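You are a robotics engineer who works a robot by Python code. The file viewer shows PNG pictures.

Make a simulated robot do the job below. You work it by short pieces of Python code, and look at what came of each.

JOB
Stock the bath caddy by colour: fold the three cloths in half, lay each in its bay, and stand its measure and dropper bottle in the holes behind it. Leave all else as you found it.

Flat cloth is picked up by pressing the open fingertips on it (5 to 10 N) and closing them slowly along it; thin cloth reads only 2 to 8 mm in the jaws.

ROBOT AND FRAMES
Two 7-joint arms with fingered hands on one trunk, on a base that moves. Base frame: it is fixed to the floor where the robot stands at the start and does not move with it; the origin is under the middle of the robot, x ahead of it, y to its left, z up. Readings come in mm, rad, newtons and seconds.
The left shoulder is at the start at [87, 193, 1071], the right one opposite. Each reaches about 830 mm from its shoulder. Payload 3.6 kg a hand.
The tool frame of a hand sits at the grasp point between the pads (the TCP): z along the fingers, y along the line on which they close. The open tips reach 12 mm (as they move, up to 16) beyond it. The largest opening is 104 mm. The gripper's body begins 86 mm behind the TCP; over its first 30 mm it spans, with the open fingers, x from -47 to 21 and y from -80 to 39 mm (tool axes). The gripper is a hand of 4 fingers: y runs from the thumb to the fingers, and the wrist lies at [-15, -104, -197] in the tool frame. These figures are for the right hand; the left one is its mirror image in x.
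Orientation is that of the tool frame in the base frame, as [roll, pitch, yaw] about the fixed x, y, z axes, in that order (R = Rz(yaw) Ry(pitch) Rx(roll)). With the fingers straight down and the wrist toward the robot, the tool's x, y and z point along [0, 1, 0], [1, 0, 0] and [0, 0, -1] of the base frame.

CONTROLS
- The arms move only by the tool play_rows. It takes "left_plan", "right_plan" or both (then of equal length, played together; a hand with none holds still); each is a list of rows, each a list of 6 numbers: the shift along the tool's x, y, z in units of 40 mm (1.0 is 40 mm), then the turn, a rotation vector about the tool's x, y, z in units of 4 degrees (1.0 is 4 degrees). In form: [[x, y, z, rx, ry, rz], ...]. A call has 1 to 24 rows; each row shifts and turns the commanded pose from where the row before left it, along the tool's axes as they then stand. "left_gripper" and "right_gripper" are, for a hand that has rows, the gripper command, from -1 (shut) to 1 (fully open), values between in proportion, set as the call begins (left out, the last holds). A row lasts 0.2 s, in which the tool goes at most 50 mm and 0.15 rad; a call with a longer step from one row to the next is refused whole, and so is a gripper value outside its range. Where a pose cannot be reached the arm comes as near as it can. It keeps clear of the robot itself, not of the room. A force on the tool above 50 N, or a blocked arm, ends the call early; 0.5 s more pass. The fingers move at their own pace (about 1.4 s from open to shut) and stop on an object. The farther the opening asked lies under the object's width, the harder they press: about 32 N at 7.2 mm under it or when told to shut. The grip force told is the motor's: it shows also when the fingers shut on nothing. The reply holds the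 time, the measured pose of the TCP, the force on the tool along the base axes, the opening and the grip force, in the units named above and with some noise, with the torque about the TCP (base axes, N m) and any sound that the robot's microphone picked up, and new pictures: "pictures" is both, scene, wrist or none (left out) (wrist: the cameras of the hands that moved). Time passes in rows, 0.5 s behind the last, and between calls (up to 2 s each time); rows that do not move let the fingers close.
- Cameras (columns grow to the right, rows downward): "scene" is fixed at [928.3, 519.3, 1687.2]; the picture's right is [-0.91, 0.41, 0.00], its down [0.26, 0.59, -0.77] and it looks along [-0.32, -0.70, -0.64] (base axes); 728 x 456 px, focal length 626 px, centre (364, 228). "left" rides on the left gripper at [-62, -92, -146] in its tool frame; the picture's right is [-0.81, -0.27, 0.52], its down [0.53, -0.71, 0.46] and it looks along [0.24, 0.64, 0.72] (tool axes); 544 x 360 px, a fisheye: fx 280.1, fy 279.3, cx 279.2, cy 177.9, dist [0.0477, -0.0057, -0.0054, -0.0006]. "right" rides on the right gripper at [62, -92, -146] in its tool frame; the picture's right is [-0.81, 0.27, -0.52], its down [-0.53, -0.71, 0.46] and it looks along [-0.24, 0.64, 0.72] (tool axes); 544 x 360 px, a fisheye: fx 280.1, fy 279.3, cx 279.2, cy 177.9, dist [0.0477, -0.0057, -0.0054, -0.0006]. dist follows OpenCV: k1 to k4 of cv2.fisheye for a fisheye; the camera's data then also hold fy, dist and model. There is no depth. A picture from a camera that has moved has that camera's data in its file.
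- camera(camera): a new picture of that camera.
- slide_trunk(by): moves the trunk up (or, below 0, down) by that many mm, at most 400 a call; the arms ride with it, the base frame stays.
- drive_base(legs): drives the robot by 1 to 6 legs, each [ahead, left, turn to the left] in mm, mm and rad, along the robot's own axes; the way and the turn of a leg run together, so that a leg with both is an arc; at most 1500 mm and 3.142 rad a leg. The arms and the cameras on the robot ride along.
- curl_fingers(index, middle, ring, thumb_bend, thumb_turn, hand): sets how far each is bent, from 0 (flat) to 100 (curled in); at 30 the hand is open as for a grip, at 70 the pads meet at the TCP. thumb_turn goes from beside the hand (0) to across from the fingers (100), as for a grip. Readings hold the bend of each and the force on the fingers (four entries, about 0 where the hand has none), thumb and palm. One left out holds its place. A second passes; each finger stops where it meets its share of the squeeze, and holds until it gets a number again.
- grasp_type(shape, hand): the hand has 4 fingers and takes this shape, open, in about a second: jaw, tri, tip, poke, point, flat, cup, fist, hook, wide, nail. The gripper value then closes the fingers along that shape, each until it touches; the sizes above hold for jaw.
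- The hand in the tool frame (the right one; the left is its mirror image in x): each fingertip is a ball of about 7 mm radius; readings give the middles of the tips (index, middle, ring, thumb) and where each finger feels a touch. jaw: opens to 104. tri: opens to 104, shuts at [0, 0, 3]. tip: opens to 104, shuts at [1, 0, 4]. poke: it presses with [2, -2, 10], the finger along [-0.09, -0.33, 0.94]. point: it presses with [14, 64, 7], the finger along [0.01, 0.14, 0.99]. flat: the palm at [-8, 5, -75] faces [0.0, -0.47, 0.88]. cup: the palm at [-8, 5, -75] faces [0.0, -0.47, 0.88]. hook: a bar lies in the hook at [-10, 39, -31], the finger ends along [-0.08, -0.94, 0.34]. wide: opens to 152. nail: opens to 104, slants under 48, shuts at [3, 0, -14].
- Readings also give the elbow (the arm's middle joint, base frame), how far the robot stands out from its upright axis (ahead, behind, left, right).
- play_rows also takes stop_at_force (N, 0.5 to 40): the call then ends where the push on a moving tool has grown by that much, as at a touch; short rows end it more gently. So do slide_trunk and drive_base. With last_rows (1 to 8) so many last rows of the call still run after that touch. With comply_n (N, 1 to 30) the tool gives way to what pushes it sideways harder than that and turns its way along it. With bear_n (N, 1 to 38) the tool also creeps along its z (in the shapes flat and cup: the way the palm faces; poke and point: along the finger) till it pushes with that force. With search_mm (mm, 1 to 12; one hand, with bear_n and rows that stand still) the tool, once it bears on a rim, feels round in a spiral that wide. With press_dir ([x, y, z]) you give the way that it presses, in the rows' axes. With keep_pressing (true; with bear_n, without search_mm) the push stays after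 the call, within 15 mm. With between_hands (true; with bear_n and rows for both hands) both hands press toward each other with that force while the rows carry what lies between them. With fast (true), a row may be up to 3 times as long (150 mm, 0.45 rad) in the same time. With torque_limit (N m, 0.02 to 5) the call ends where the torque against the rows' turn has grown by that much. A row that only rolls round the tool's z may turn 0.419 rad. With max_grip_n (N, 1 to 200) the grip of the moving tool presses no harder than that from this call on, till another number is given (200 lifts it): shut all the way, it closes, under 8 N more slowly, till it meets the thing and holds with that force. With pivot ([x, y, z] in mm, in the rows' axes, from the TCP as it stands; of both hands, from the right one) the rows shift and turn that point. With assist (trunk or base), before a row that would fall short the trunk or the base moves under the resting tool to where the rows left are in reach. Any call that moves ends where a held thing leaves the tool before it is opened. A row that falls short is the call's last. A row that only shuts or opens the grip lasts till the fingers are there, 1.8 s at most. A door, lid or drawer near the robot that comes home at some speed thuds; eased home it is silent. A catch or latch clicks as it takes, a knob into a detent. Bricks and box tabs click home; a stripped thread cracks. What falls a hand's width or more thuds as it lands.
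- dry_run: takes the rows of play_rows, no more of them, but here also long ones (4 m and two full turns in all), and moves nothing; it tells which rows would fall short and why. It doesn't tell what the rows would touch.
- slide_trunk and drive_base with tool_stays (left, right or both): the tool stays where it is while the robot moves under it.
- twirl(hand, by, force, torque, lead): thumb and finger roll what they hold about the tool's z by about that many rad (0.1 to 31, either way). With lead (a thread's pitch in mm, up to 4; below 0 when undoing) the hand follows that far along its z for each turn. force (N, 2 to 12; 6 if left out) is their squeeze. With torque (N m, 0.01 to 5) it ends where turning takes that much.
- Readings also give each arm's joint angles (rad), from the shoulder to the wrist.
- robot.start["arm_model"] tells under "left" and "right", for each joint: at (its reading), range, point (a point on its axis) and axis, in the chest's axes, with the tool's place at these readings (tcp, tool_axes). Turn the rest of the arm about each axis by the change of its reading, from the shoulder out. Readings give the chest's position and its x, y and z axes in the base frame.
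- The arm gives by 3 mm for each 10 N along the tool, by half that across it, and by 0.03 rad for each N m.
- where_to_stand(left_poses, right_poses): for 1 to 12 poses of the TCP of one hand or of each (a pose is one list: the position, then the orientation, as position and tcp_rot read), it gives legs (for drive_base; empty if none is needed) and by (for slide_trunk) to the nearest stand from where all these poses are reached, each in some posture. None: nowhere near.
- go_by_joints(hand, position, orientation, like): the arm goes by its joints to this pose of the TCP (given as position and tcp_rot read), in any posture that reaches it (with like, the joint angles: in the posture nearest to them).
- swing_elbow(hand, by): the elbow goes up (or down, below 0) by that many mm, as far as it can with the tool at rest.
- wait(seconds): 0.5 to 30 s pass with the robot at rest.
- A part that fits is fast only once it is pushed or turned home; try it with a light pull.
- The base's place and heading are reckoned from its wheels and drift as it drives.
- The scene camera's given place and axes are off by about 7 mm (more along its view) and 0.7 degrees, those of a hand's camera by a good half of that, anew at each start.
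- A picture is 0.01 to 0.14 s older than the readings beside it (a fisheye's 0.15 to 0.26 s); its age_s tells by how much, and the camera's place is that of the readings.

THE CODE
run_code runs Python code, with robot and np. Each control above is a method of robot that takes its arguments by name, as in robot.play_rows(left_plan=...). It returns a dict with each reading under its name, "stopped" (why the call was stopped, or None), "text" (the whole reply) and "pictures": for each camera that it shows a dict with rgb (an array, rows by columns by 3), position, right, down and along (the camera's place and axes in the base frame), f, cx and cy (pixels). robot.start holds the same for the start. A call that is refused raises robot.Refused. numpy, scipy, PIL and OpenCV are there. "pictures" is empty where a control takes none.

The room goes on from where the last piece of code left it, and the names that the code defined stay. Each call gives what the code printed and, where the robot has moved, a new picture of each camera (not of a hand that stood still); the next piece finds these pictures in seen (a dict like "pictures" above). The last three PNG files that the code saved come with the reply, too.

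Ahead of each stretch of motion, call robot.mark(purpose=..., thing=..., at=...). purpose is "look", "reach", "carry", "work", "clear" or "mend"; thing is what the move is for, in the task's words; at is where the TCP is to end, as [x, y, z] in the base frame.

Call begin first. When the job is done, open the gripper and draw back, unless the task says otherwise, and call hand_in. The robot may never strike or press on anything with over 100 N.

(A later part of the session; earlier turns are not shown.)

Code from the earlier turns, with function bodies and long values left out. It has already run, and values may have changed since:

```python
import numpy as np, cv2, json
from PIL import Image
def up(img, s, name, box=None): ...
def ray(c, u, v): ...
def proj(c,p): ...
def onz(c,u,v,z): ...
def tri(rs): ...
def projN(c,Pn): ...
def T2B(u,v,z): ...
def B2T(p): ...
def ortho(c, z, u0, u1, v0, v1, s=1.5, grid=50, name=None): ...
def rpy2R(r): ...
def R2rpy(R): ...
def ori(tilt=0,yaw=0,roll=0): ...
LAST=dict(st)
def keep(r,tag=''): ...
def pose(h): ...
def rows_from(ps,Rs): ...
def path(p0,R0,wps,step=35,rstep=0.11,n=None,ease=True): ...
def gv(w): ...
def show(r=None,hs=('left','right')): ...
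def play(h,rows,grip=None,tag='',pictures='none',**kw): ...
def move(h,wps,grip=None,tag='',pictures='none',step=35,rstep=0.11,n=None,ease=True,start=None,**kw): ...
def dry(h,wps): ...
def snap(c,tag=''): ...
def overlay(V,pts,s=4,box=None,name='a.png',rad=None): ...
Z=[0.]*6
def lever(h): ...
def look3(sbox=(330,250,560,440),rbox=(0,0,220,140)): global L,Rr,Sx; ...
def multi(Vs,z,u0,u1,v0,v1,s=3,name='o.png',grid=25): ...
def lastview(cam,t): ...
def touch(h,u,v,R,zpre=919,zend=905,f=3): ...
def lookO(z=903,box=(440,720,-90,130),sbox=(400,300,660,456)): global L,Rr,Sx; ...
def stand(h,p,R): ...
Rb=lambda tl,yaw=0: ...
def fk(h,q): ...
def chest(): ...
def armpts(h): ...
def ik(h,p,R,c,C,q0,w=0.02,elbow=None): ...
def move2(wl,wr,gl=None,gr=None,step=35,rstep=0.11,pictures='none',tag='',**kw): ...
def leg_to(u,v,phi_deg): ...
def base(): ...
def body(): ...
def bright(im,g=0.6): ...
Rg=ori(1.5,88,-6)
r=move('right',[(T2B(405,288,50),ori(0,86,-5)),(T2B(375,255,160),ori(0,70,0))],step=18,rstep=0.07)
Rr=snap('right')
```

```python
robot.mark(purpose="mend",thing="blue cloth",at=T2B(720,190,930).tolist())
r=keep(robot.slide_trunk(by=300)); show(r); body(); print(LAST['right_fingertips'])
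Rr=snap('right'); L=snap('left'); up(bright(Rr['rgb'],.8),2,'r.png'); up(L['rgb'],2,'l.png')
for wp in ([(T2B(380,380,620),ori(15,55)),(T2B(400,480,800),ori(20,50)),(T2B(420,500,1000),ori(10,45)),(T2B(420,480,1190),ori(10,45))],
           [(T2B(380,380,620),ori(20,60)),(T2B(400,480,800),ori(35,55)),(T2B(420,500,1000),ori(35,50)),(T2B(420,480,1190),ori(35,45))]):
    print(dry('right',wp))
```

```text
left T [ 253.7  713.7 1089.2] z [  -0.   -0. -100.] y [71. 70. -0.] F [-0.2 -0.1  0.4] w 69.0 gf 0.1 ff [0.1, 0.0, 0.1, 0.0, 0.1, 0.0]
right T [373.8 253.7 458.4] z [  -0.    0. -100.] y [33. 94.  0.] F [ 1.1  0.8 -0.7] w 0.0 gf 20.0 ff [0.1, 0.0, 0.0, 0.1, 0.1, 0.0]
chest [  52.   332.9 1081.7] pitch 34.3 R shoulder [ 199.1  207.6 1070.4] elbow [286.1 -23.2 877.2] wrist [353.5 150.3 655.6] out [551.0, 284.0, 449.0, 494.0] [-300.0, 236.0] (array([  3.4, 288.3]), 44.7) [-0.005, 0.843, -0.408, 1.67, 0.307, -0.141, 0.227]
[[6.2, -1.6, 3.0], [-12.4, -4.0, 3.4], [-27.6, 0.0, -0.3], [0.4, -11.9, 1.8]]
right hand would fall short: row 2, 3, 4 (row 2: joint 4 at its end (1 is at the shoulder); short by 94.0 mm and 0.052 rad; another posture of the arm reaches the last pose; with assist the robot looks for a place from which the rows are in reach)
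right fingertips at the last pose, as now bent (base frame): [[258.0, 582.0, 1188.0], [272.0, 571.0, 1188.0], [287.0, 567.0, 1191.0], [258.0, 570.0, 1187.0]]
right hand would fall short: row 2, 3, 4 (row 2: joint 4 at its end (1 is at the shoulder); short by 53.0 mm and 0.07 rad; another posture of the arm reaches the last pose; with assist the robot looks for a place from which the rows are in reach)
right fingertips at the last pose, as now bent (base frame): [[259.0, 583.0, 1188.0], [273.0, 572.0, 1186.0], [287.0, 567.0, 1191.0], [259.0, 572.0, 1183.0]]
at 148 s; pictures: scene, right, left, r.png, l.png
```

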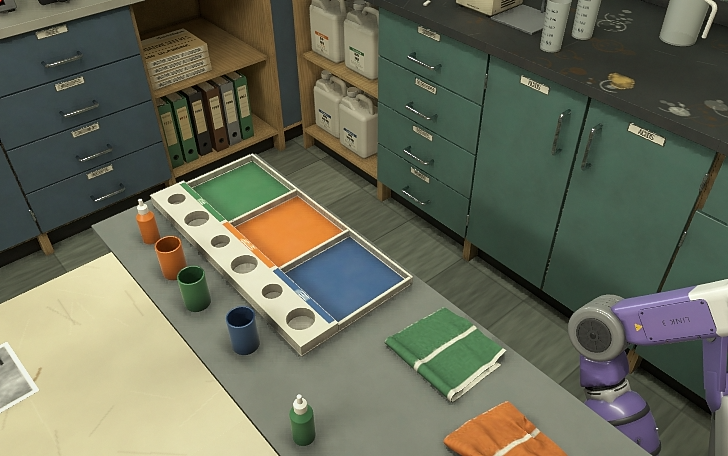

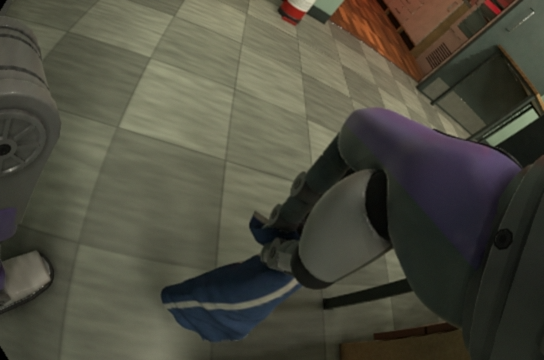

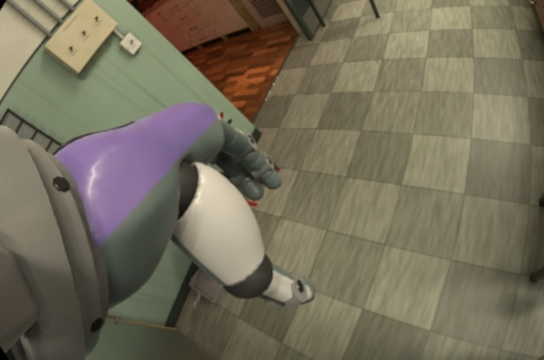

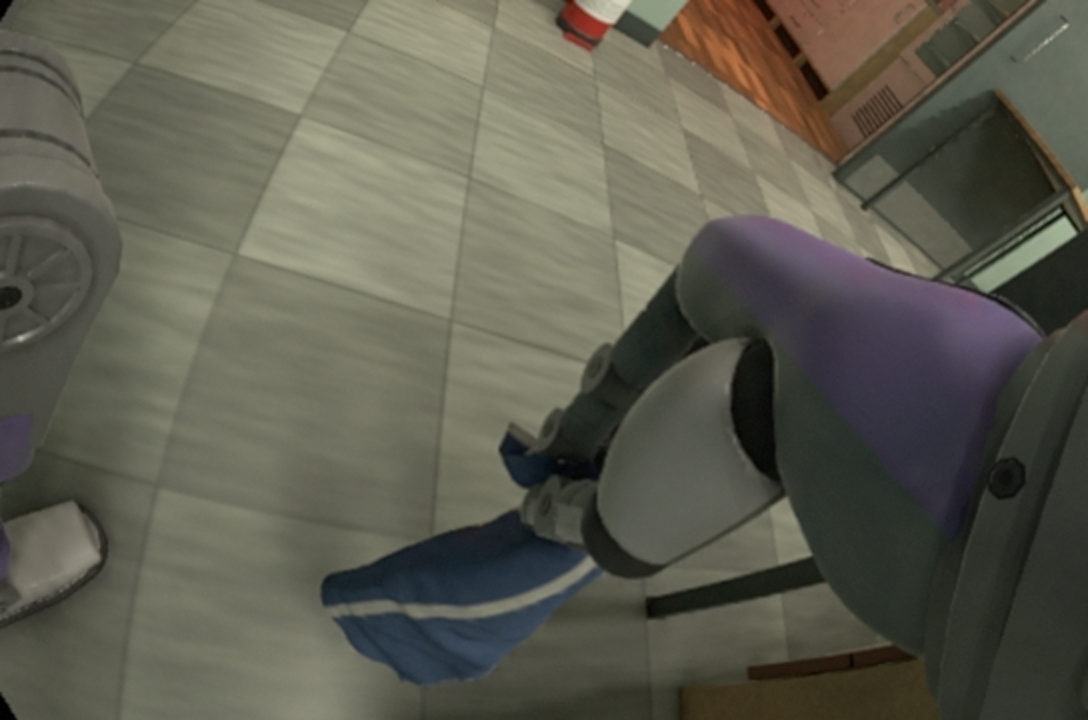

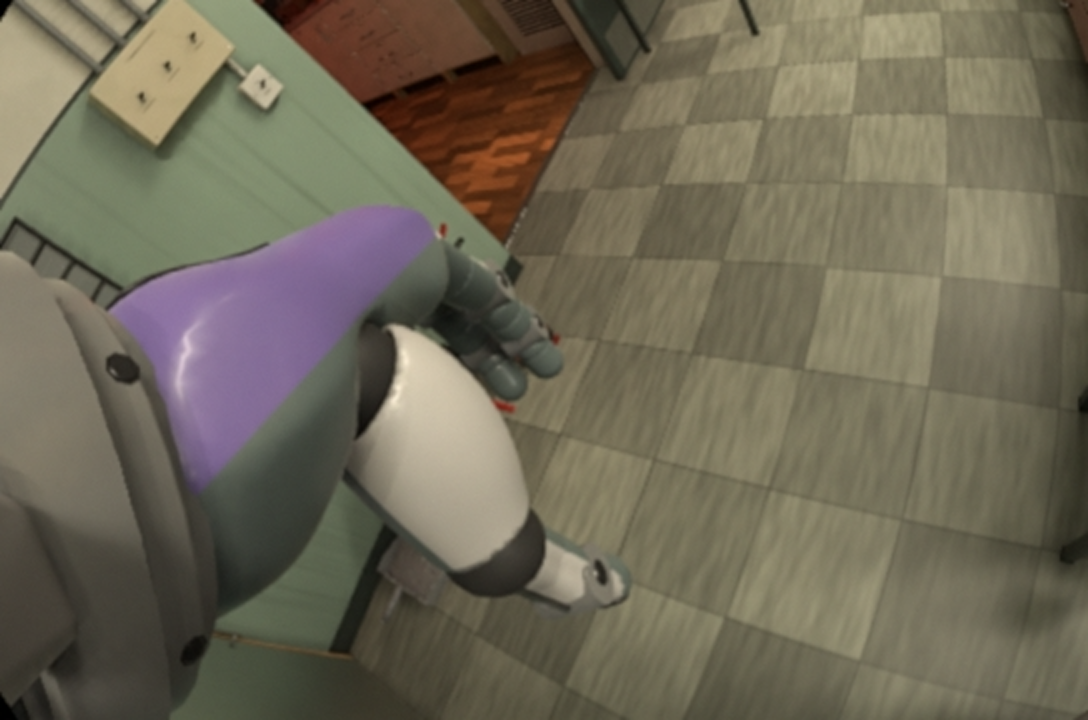

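```python
lg=leg_to(20,170,0); print(lg)
r=keep(robot.drive_base(legs=[lg])); show(r); body(); print(LAST['right_fingertips'])
b=base()[0]
cands={'a':[(T2B(290,-200,620),ori(10,20)),(T2B(335,-290,850),ori(25,15)),(T2B(370,-280,1060),ori(25,10)),(T2B(450,-180,1190),ori(20,10)),(T2B(600,60,1190),ori(15,10)),(T2B(700,195,1180),ori(15,0))],
'b':[(T2B(300,-200,620),ori(20,20)),(T2B(350,-300,850),ori(35,10)),(T2B(380,-290,1060),ori(35,5)),(T2B(460,-190,1190),ori(25,5)),(T2B(600,60,1190),ori(20,10)),(T2B(700,195,1180),ori(15,0))]}
for k,wp in cands.items(): print(k,dry('right',wp).split('\n')[0])
print(dry('left',[(T2B(480,470,1060),ori(0,-25))]).split('\n')[0])
```

```text
[-30.437232786041427, -118.74409905280697, -0.7802753441689414]
left T [ 498.8  295.5 1090.7] z [  -0.   -0. -100.] y [100.   0.  -0.] F [-0.4 -0.7 -0.2] w 69.0 gf 0.1 ff [0.0, 0.0, 0.0, 0.1, 0.0, 0.1]
right T [ 262.9 -116.3  459.6] z [   0.    0. -100.] y [90. 44.  0.] F [ 0.3 -0.5  0.2] w 0.0 gf 20.1 ff [0.0, 0.1, 0.1, 0.0, 0.1, 0.1]
chest [  89.3  165.4 1082.4] pitch 34.3 R shoulder [ 106.3  -27.2 1071.2] elbow [   6.  -252.7  878.2] wrist [ 175.9 -175.7  657. ] out [551.0, 284.0, 449.0, 494.0] [-300.0, 236.0] (array([ 18.5, 166. ]), -0.0) [-0.007, 0.843, -0.407, 1.674, 0.309, -0.143, 0.227]
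[[6.2, -1.6, 3.0], [-12.4, -4.0, 3.4], [-27.6, 0.0, -0.3], [-1.4, -12.4, 2.7]]
a right hand would fall short: row 6 (row 6: joint 2 at its end (1 is at the shoulder); short by 135.0 mm and 0.157 rad; another posture of the arm reaches the last pose; with assist the robot looks for a place from which the rows are in reach)
b right hand would fall short: row 6 (row 6: joint 2 at its end (1 is at the shoulder); short by 128.0 mm and 0.157 rad; another posture of the arm reaches the last pose; with assist the robot looks for a place from which the rows are in reach)
every row is in reach
at 153 s; pictures: scene, right, left
```

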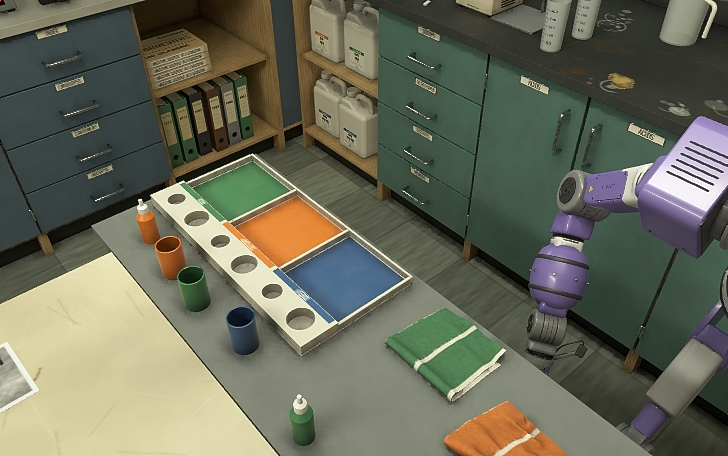

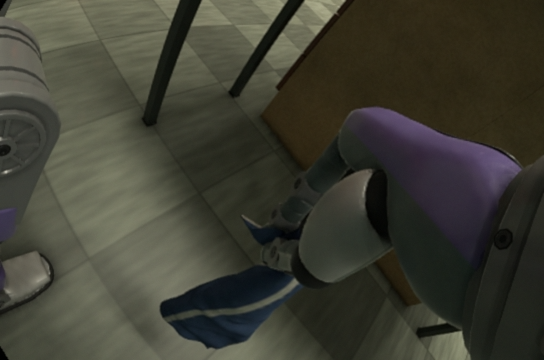

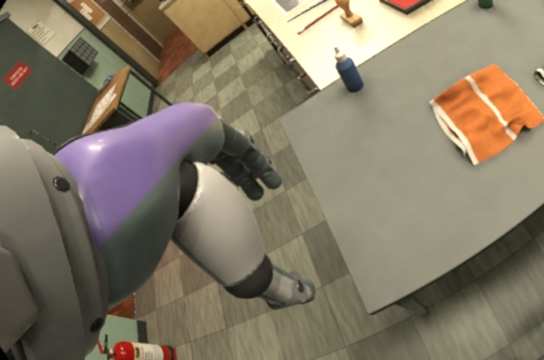

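```python
wp=[(T2B(290,-200,620),ori(10,20)),(T2B(335,-290,850),ori(25,15)),(T2B(365,-280,1060),ori(25,10)),(T2B(440,-200,1190),ori(20,10)),(T2B(560,-60,1195),ori(15,10))]
print(dry('right',wp).split('\n')[0])
r=move2([(T2B(500,460,1060),ori(0,-25))],wp,step=36,rstep=0.1); show(r); body(); print(LAST['right_fingertips'])
L=snap('left'); Rr=snap('right'); Sx=snap('scene'); up(L['rgb'],3,'l.png'); up(Rr['rgb'],3,'r.png'); up(Sx['rgb'],4,'s.png',(400,120,728,456))
```

```text
every row is in reach
left T [ 500.7  459.7 1058.9] z [   0.   -0. -100.] y [ 91. -42.   0.] F [0.7 0.3 0.6] w 69.0 gf 0.0 ff [0.0, 0.1, 0.1, 0.0, 0.0, 0.0]
right T [ 559.9  -62.8 1196.4] z [ 26.   4. -96.] y [95. 17. 26.] F [0.5 0.3 0.1] w 0.0 gf 20.2 ff [0.0, 0.0, 0.0, 0.0, 0.1, 0.1]
chest [  88.3  165.3 1082.4] pitch 34.2 R shoulder [ 105.2  -27.3 1071.2] elbow [ 265.8 -274.3 1177.9] wrist [ 412.5 -103.1 1359.4] out [573.0, 284.0, 556.0, 512.0] [-300.0, 236.0] (array([ 18.5, 165.8]), -0.0) [-0.428, 2.142, 1.848, 1.758, 1.478, -1.491, 0.621]
[[6.2, -1.6, 3.0], [-11.7, -2.7, 2.8], [-27.6, 0.0, -0.3], [-1.1, -11.7, 1.8]]
at 164 s; pictures: scene, right, left, l.png, r.png, s.png
```

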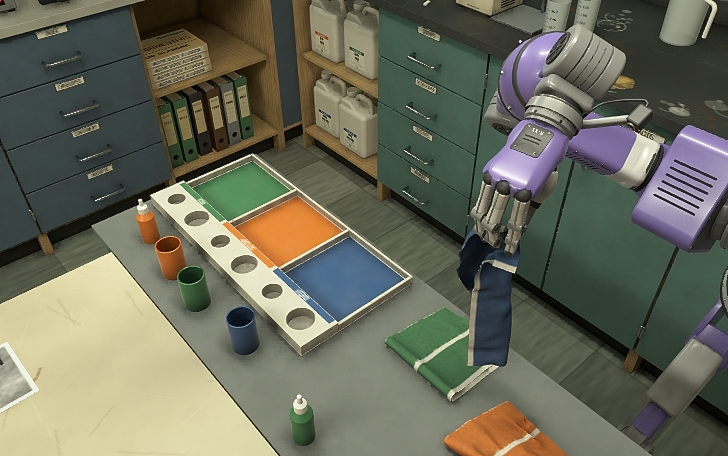

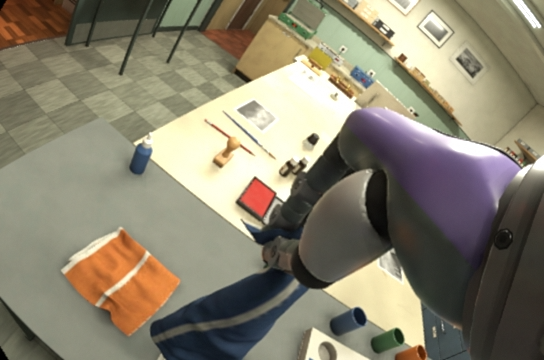

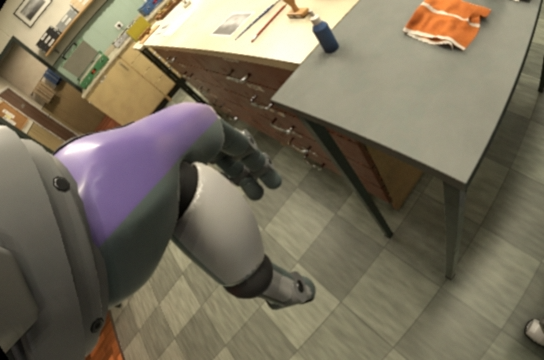

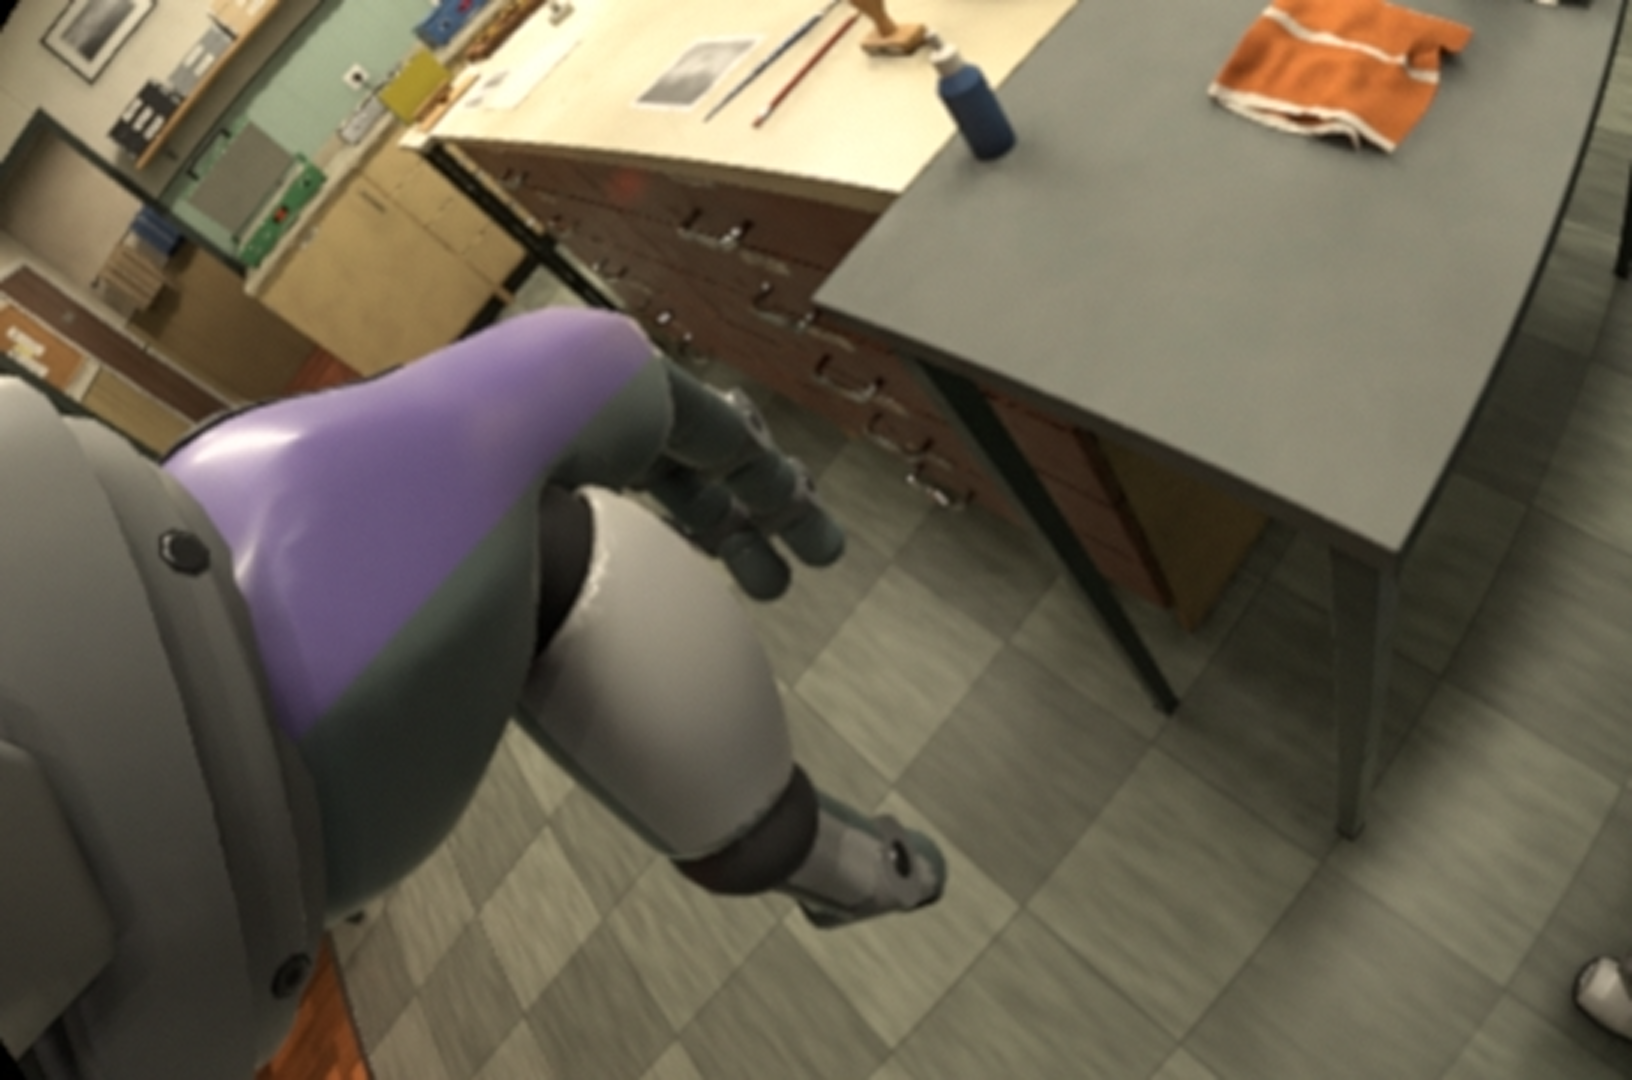

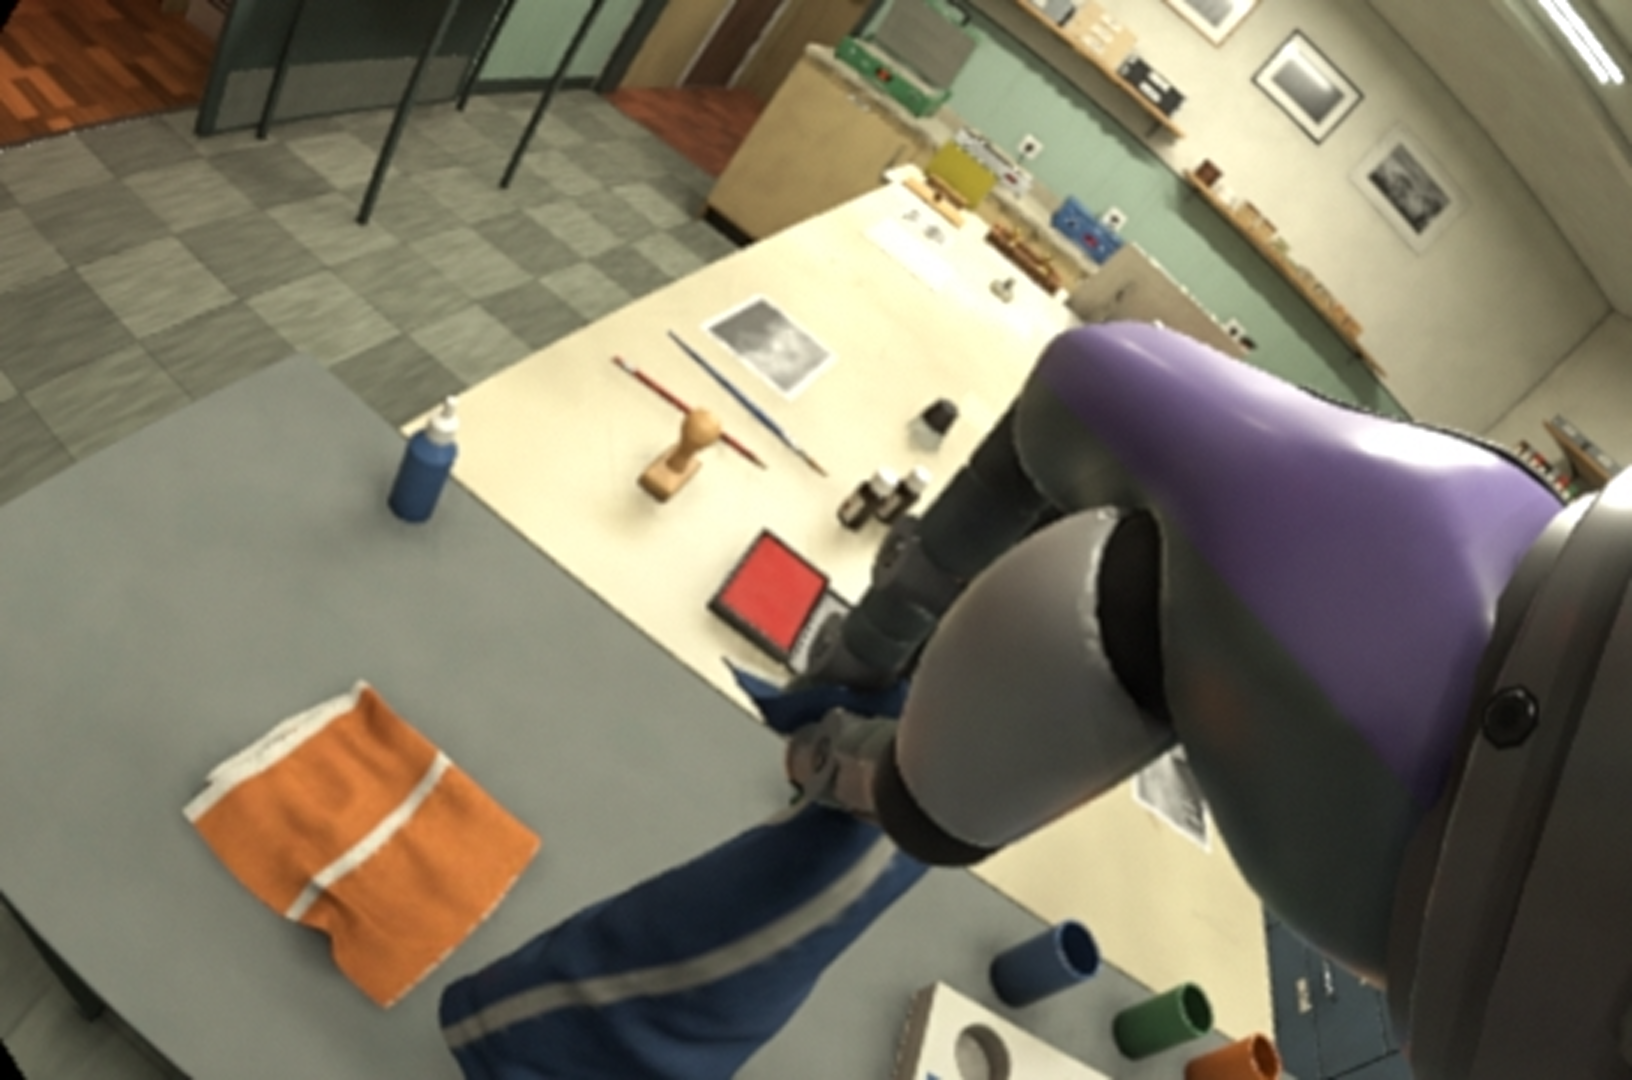

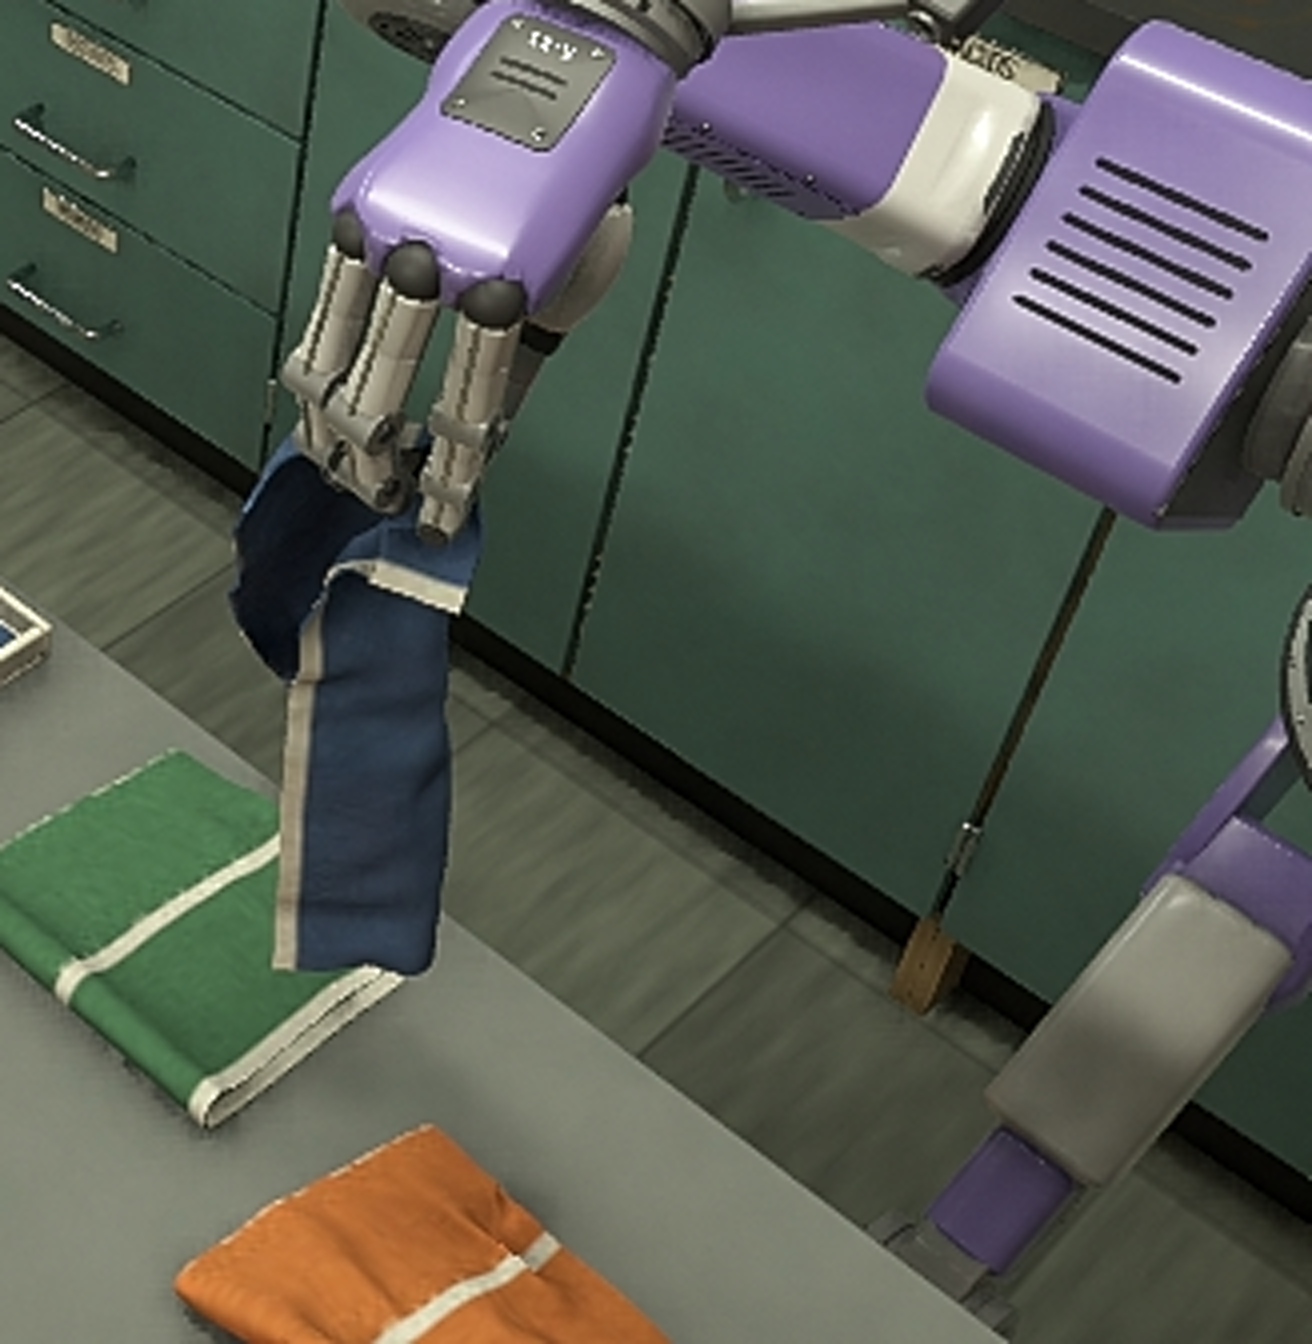

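```python
r=keep(robot.drive_base(legs=[leg_to(95,230,0)])); show(r); body()
lay=[(T2B(690,110,1185),ori(20,45)),(T2B(725,190,1160),ori(22,70)),(T2B(700,195,1115),ori(18,70)),(T2B(610,212,1020),ori(10,60)),(T2B(505,232,930),ori(0,40))]
print(dry('right',lay))
Rr=snap('right'); Sx=snap('scene'); up(Rr['rgb'],2,'r.png'); up(Sx['rgb'],4,'s.png',(400,120,728,456))
```

```text
left T [ 580.3  522.9 1058.8] z [   0.   -0. -100.] y [ 91. -42.   0.] F [-0.2 -0.2  0.4] w 69.0 gf 0.0 ff [0.0, 0.0, 0.0, 0.0, 0.0, 0.0]
right T [ 641.     2.  1197.2] z [ 26.   4. -96.] y [95. 17. 26.] F [ 0.2 -0.5  0.6] w 0.0 gf 19.8 ff [0.1, 0.1, 0.0, 0.0, 0.0, 0.1]
chest [ 167.9  229.2 1082.3] pitch 34.2 R shoulder [ 185.4   36.7 1071.1] elbow [ 346.6 -210.1 1177.4] wrist [ 492.8  -38.1 1358.6] out [574.0, 284.0, 556.0, 512.0] [-301.0, 235.0] (array([ 96. , 227.9]), 0.3) [-0.429, 2.14, 1.848, 1.761, 1.477, -1.489, 0.621]
right hand would fall short: row 2 (row 2: joint 2 at its end (1 is at the shoulder); short by 10.0 mm and 0.052 rad; another posture of the arm reaches the last pose; with assist the robot looks for a place from which the rows are in reach)
right fingertips at the last pose, as now bent (base frame): [[412.0, 369.0, 926.0], [426.0, 357.0, 926.0], [440.0, 351.0, 929.0], [412.0, 356.0, 927.0]]
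at 168 s; pictures: scene, right, left, r.png, s.png
```

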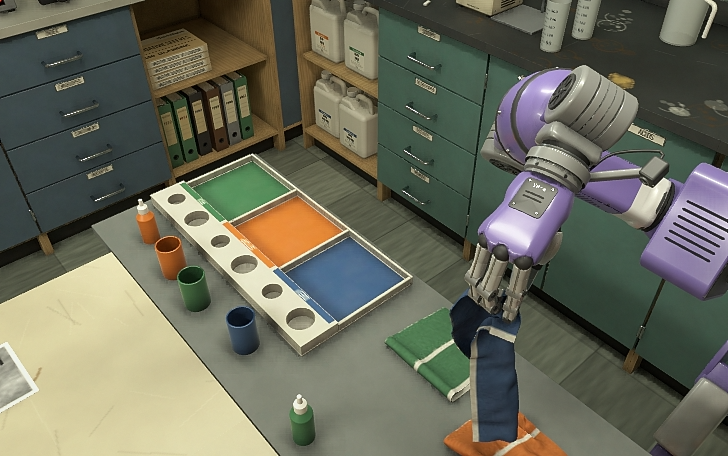

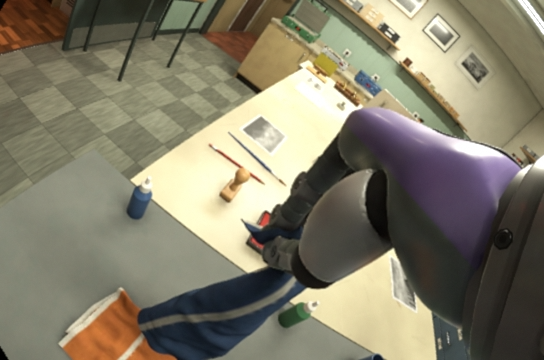

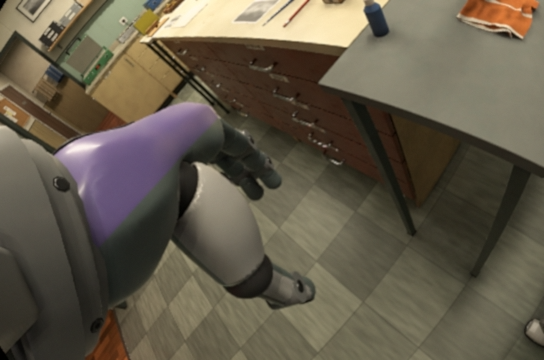

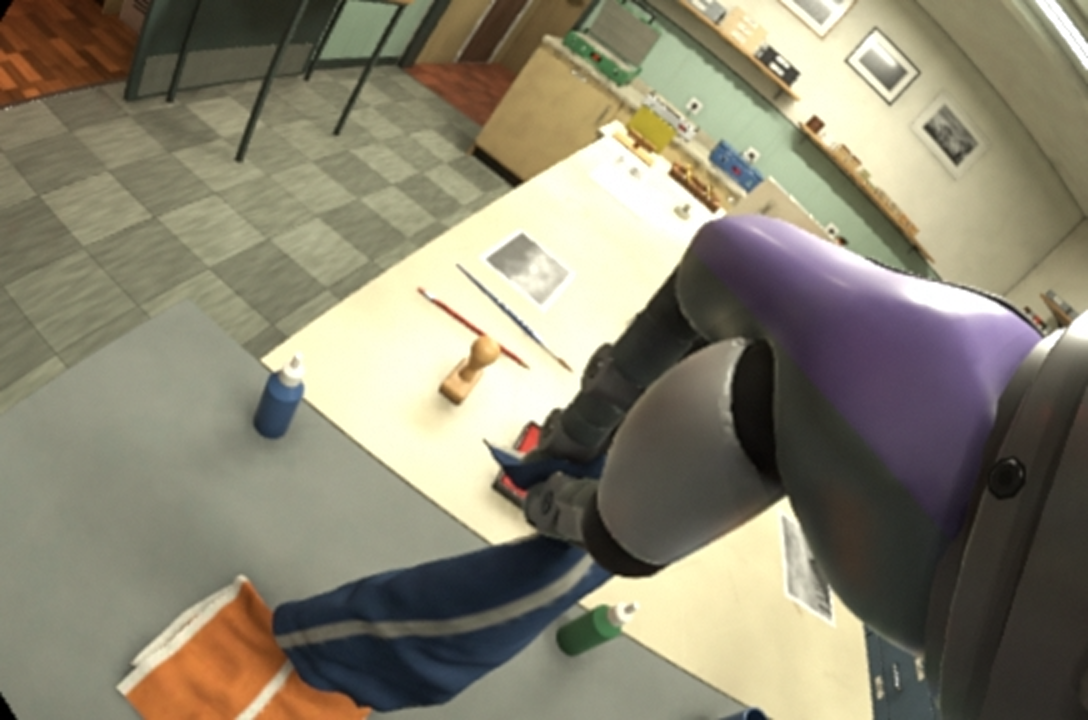

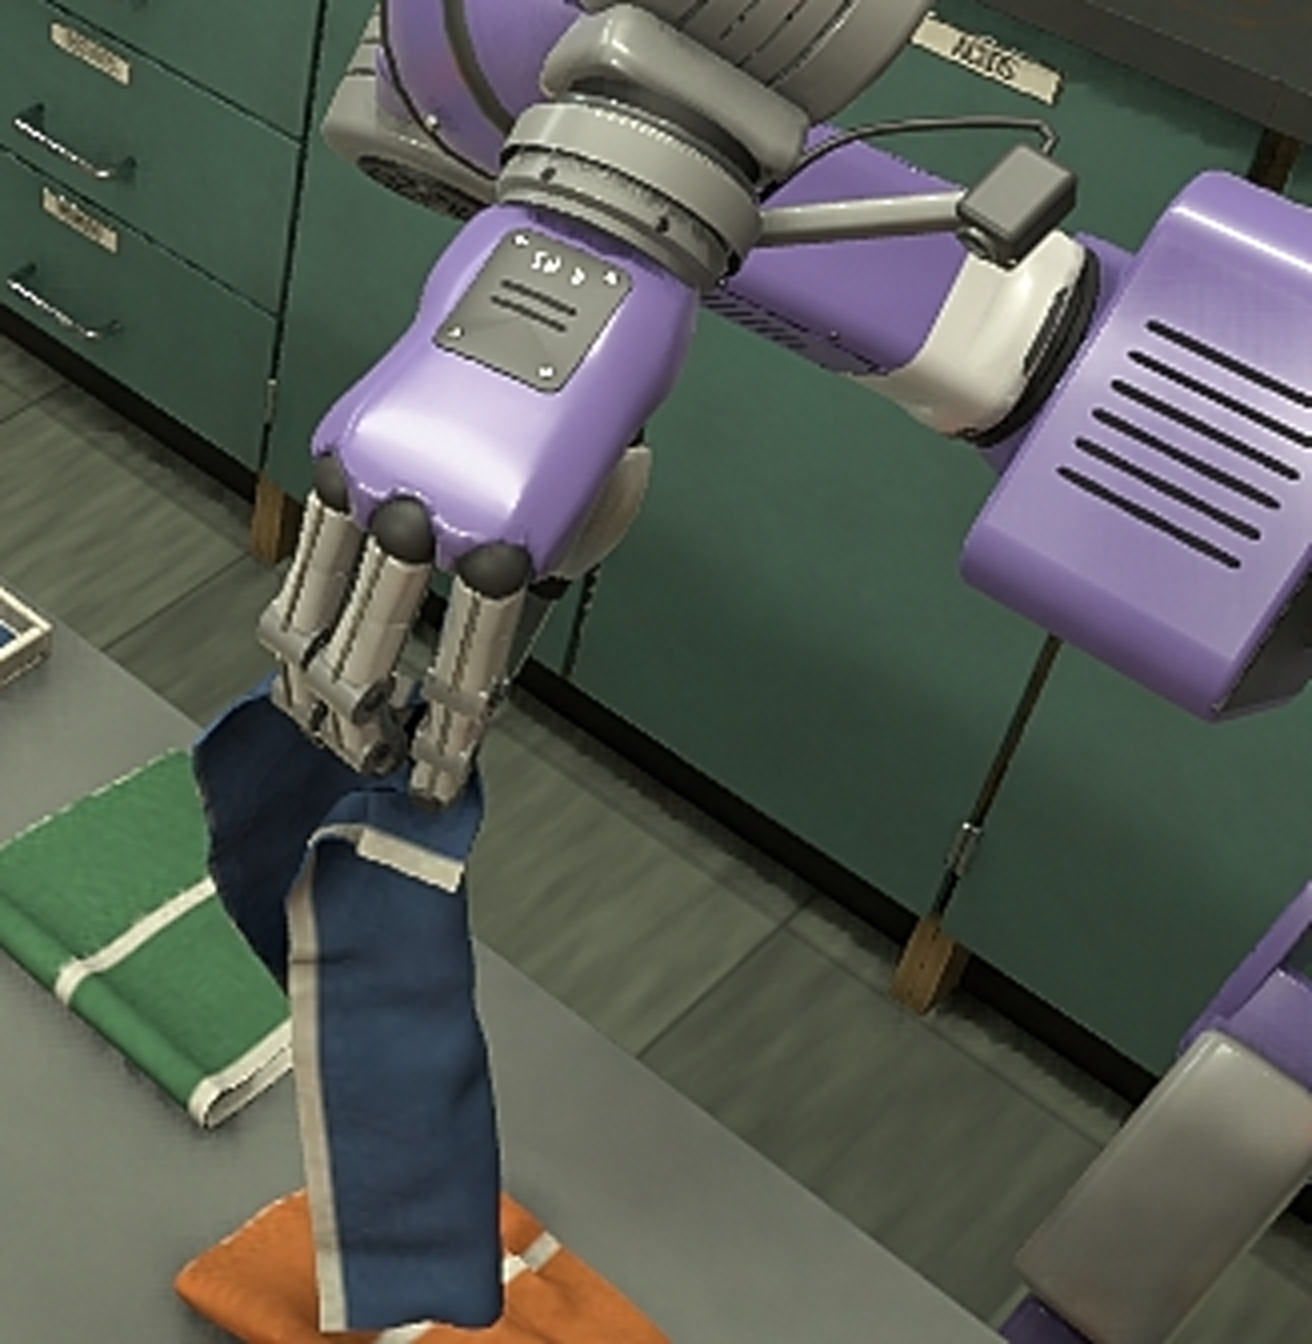

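```python
tc2=pose('right')[0]; tc1=T2B(559.9,-62.8,1196.4)
def rel(a,b,rc=None):
    o1,d1=ray(Sx,400+a[0]/4,120+a[1]/4); o2,d2=ray(Sx,400+b[0]/4,120+b[1]/4)
    rs=[(o1-tc1,d1),(o2-tc2,d2)]
    if rc: o,d=ray(Rr,rc[0]/2,rc[1]/2); rs.append((o-tc2,d))
    p,e=tri(rs); return B2T(p),e
print('edge corner bottom',rel((275,968),(321,1331)))
print('apex bottom',rel((430,968),(500,1322),(274,612)))
print('top corner',rel((462,612),(459,890),(485,440)))
for z in (-220,-240): print(z,[B2T(onz(Rr,a/2,b/2,tc2[2]+z)-tc2) for a,b in [(280,641),(300,672),(375,711),(440,700)]])
print('bottle',B2T(onz(Rr,296/2,358/2,994.4)), 'table corner',B2T(onz(Rr,190/2,300/2,901)))
```

```text
edge corner bottom (array([130.6,  68.5, -20.3]), [7.9, 7.9])
apex bottom (array([ -17.9,   39.2, -196.7]), [19.3, 12.7, 8.0])
top corner (array([  4.3,  17.9, -15.9]), [2.1, 2.2, 4.0])
-220 [array([ -26.7,   33.6, -220. ]), array([ -35. ,   14.1, -220. ]), array([ -29.1,  -34.7, -220. ]), array([  -0.1,  -67.3, -220. ])]
-240 [array([ -20.2,   33.3, -240. ]), array([ -28.9,   12.7, -240. ]), array([ -22.7,  -39. , -240. ]), array([   8.1,  -73.6, -240. ])]
bottle [779.8 153.3 994.4] table corner [825.4 301.  901. ]
at 168 s; pictures: none, as the robot has not moved
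```

```python
L=snap('left'); Rr=snap('right'); Sx=snap('scene')
from PIL import Image
up(Sx['rgb'],2,'a.png'); up(Rr['rgb'],2,'b.png'); up(L['rgb'],2,'c.png')
```

```text
at 171 s; pictures: a.png, b.png, c.png
```

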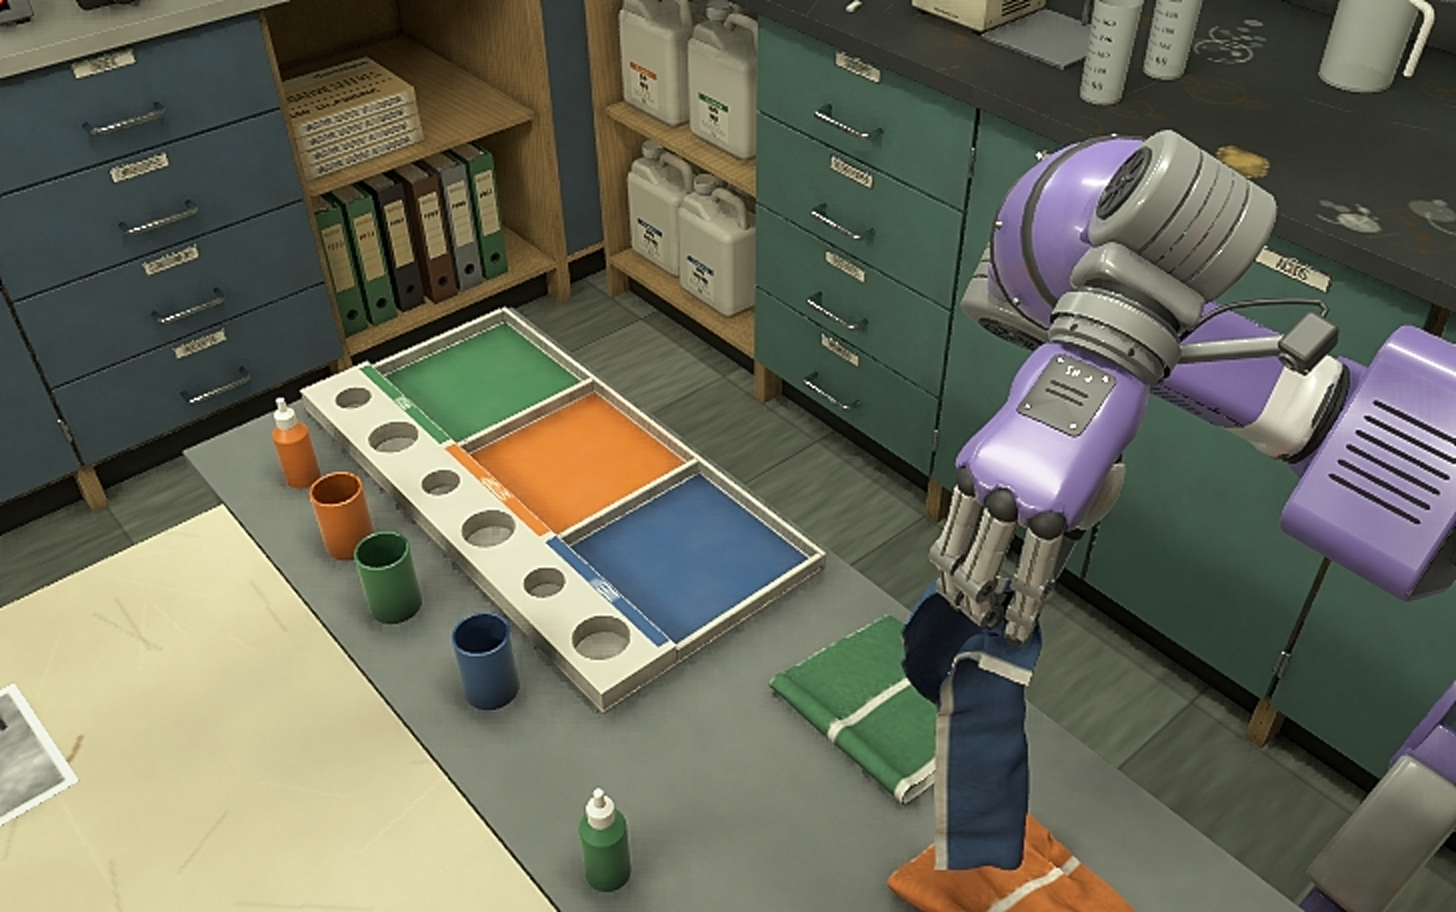

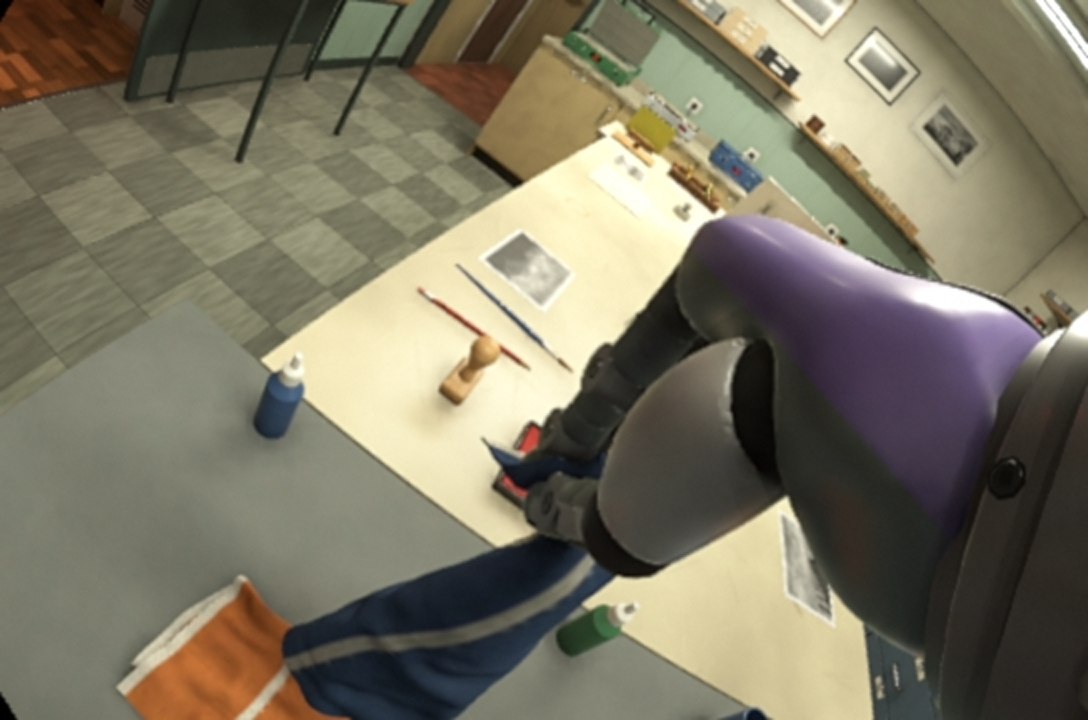

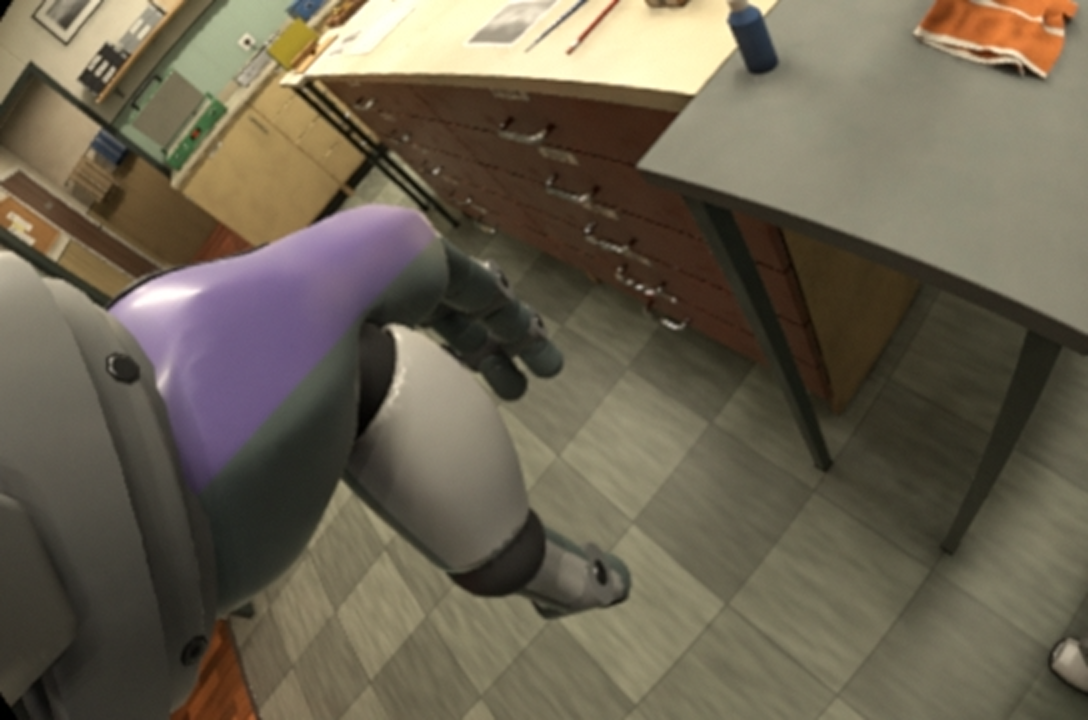

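```python
show()
print(LAST['right_joint angles'] if 'right_joint angles' in LAST else [k for k in LAST])
for px in [(470,434),(490,433),(511,432)]:
    print(px,[np.round(B2T(onz(Sx,*px,z))-B2T(pose('right')[0])) for z in (955,965)])
for px in [(142,316),(143,332),(155,350),(172,357)]:
    print(px,[np.round(B2T(onz(Rr,*px,z))-B2T(pose('right')[0])) for z in (955,965)])
lay=[(T2B(665,110,1190),ori(18,38)),(T2B(695,200,1172),ori(20,58)),(T2B(700,205,1125),ori(18,58)),(T2B(610,212,1020),ori(10,55)),(T2B(505,225,930),ori(0,45))]
print(dry('right',lay))
```

```text
left T [ 580.3  522.9 1058.8] z [   0.   -0. -100.] y [ 91. -42.   0.] F [-0.2 -0.2  0.4] w 69.0 gf 0.0 ff [0.0, 0.0, 0.0, 0.0, 0.0, 0.0]
right T [ 641.     2.  1197.2] z [ 26.   4. -96.] y [95. 17. 26.] F [ 0.2 -0.5  0.6] w 0.0 gf 19.8 ff [0.1, 0.1, 0.0, 0.0, 0.0, 0.1]
[-0.429, 2.14, 1.848, 1.761, 1.477, -1.489, 0.621]
(470, 434) [array([  -5.,  -22., -242.]), array([   1.,  -18., -232.])]
(490, 433) [array([ -26.,   -5., -242.]), array([ -20.,   -2., -232.])]
(511, 432) [array([ -48.,   12., -242.]), array([ -42.,   15., -232.])]
(142, 316) [array([ -13.,   35., -242.]), array([ -16.,   35., -232.])]
(143, 332) [array([ -29.,   22., -242.]), array([ -32.,   23., -232.])]
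(155, 350) [array([ -39.,   -1., -242.]), array([ -42.,   -0., -232.])]
(172, 357) [array([ -35.,  -23., -242.]), array([ -38.,  -22., -232.])]
every row is in reach
right fingertips at the last pose, as now bent (base frame): [[413.0, 361.0, 926.0], [428.0, 351.0, 926.0], [443.0, 347.0, 929.0], [415.0, 349.0, 927.0]]
at 173 s; pictures: scene
```

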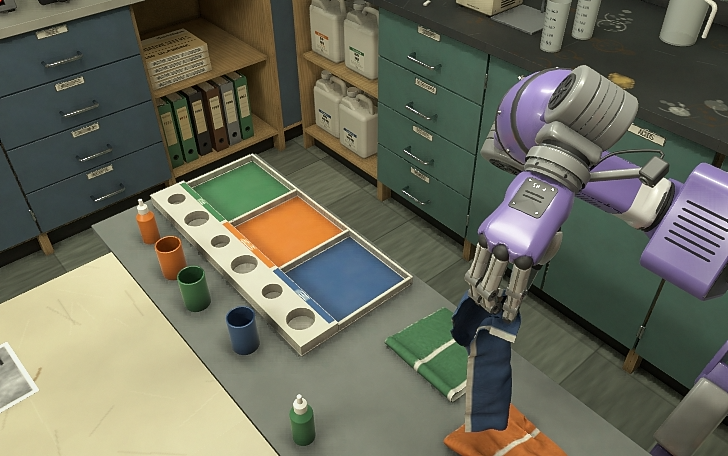

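```python
robot.mark(purpose="mend",thing="blue cloth",at=list(map(float,T2B(705,205,1165))))
wp=[(T2B(668,105,1190),ori(18,40)),(T2B(705,205,1165),ori(20,70))]
print(dry('right',wp))
r=move('right',wp,step=22,rstep=0.08)
show(r,['right']); print(LAST['right_joint angles'] if 'right_joint angles' in LAST else '')
L=snap('left'); Rr=snap('right')
up(Rr['rgb'],2.5,'b.png'); up(L['rgb'],2.5,'c.png')
```

```text
right hand would fall short: row 2 (row 2: joint 2 at its end (1 is at the shoulder); short by 9.0 mm and 0.052 rad; another posture of the arm reaches the last pose; with assist the robot looks for a place from which the rows are in reach)
right fingertips at the last pose, as now bent (base frame): [[611.0, 398.0, 1161.0], [629.0, 395.0, 1160.0], [644.0, 396.0, 1164.0], [617.0, 388.0, 1158.0]]
right T [ 701.1  193.8 1167.3] z [ 14.  31. -94.] y [37. 87. 34.] F [-0.2 -0.4 -0.5] w 0.0 gf 19.9 ff [0.1, 0.0, 0.1, 0.0, 0.0, 0.1]
[-0.576, 2.559, 1.728, 1.223, 2.19, -1.121, -0.447]
at 177 s; pictures: scene, right, b.png, c.png
```

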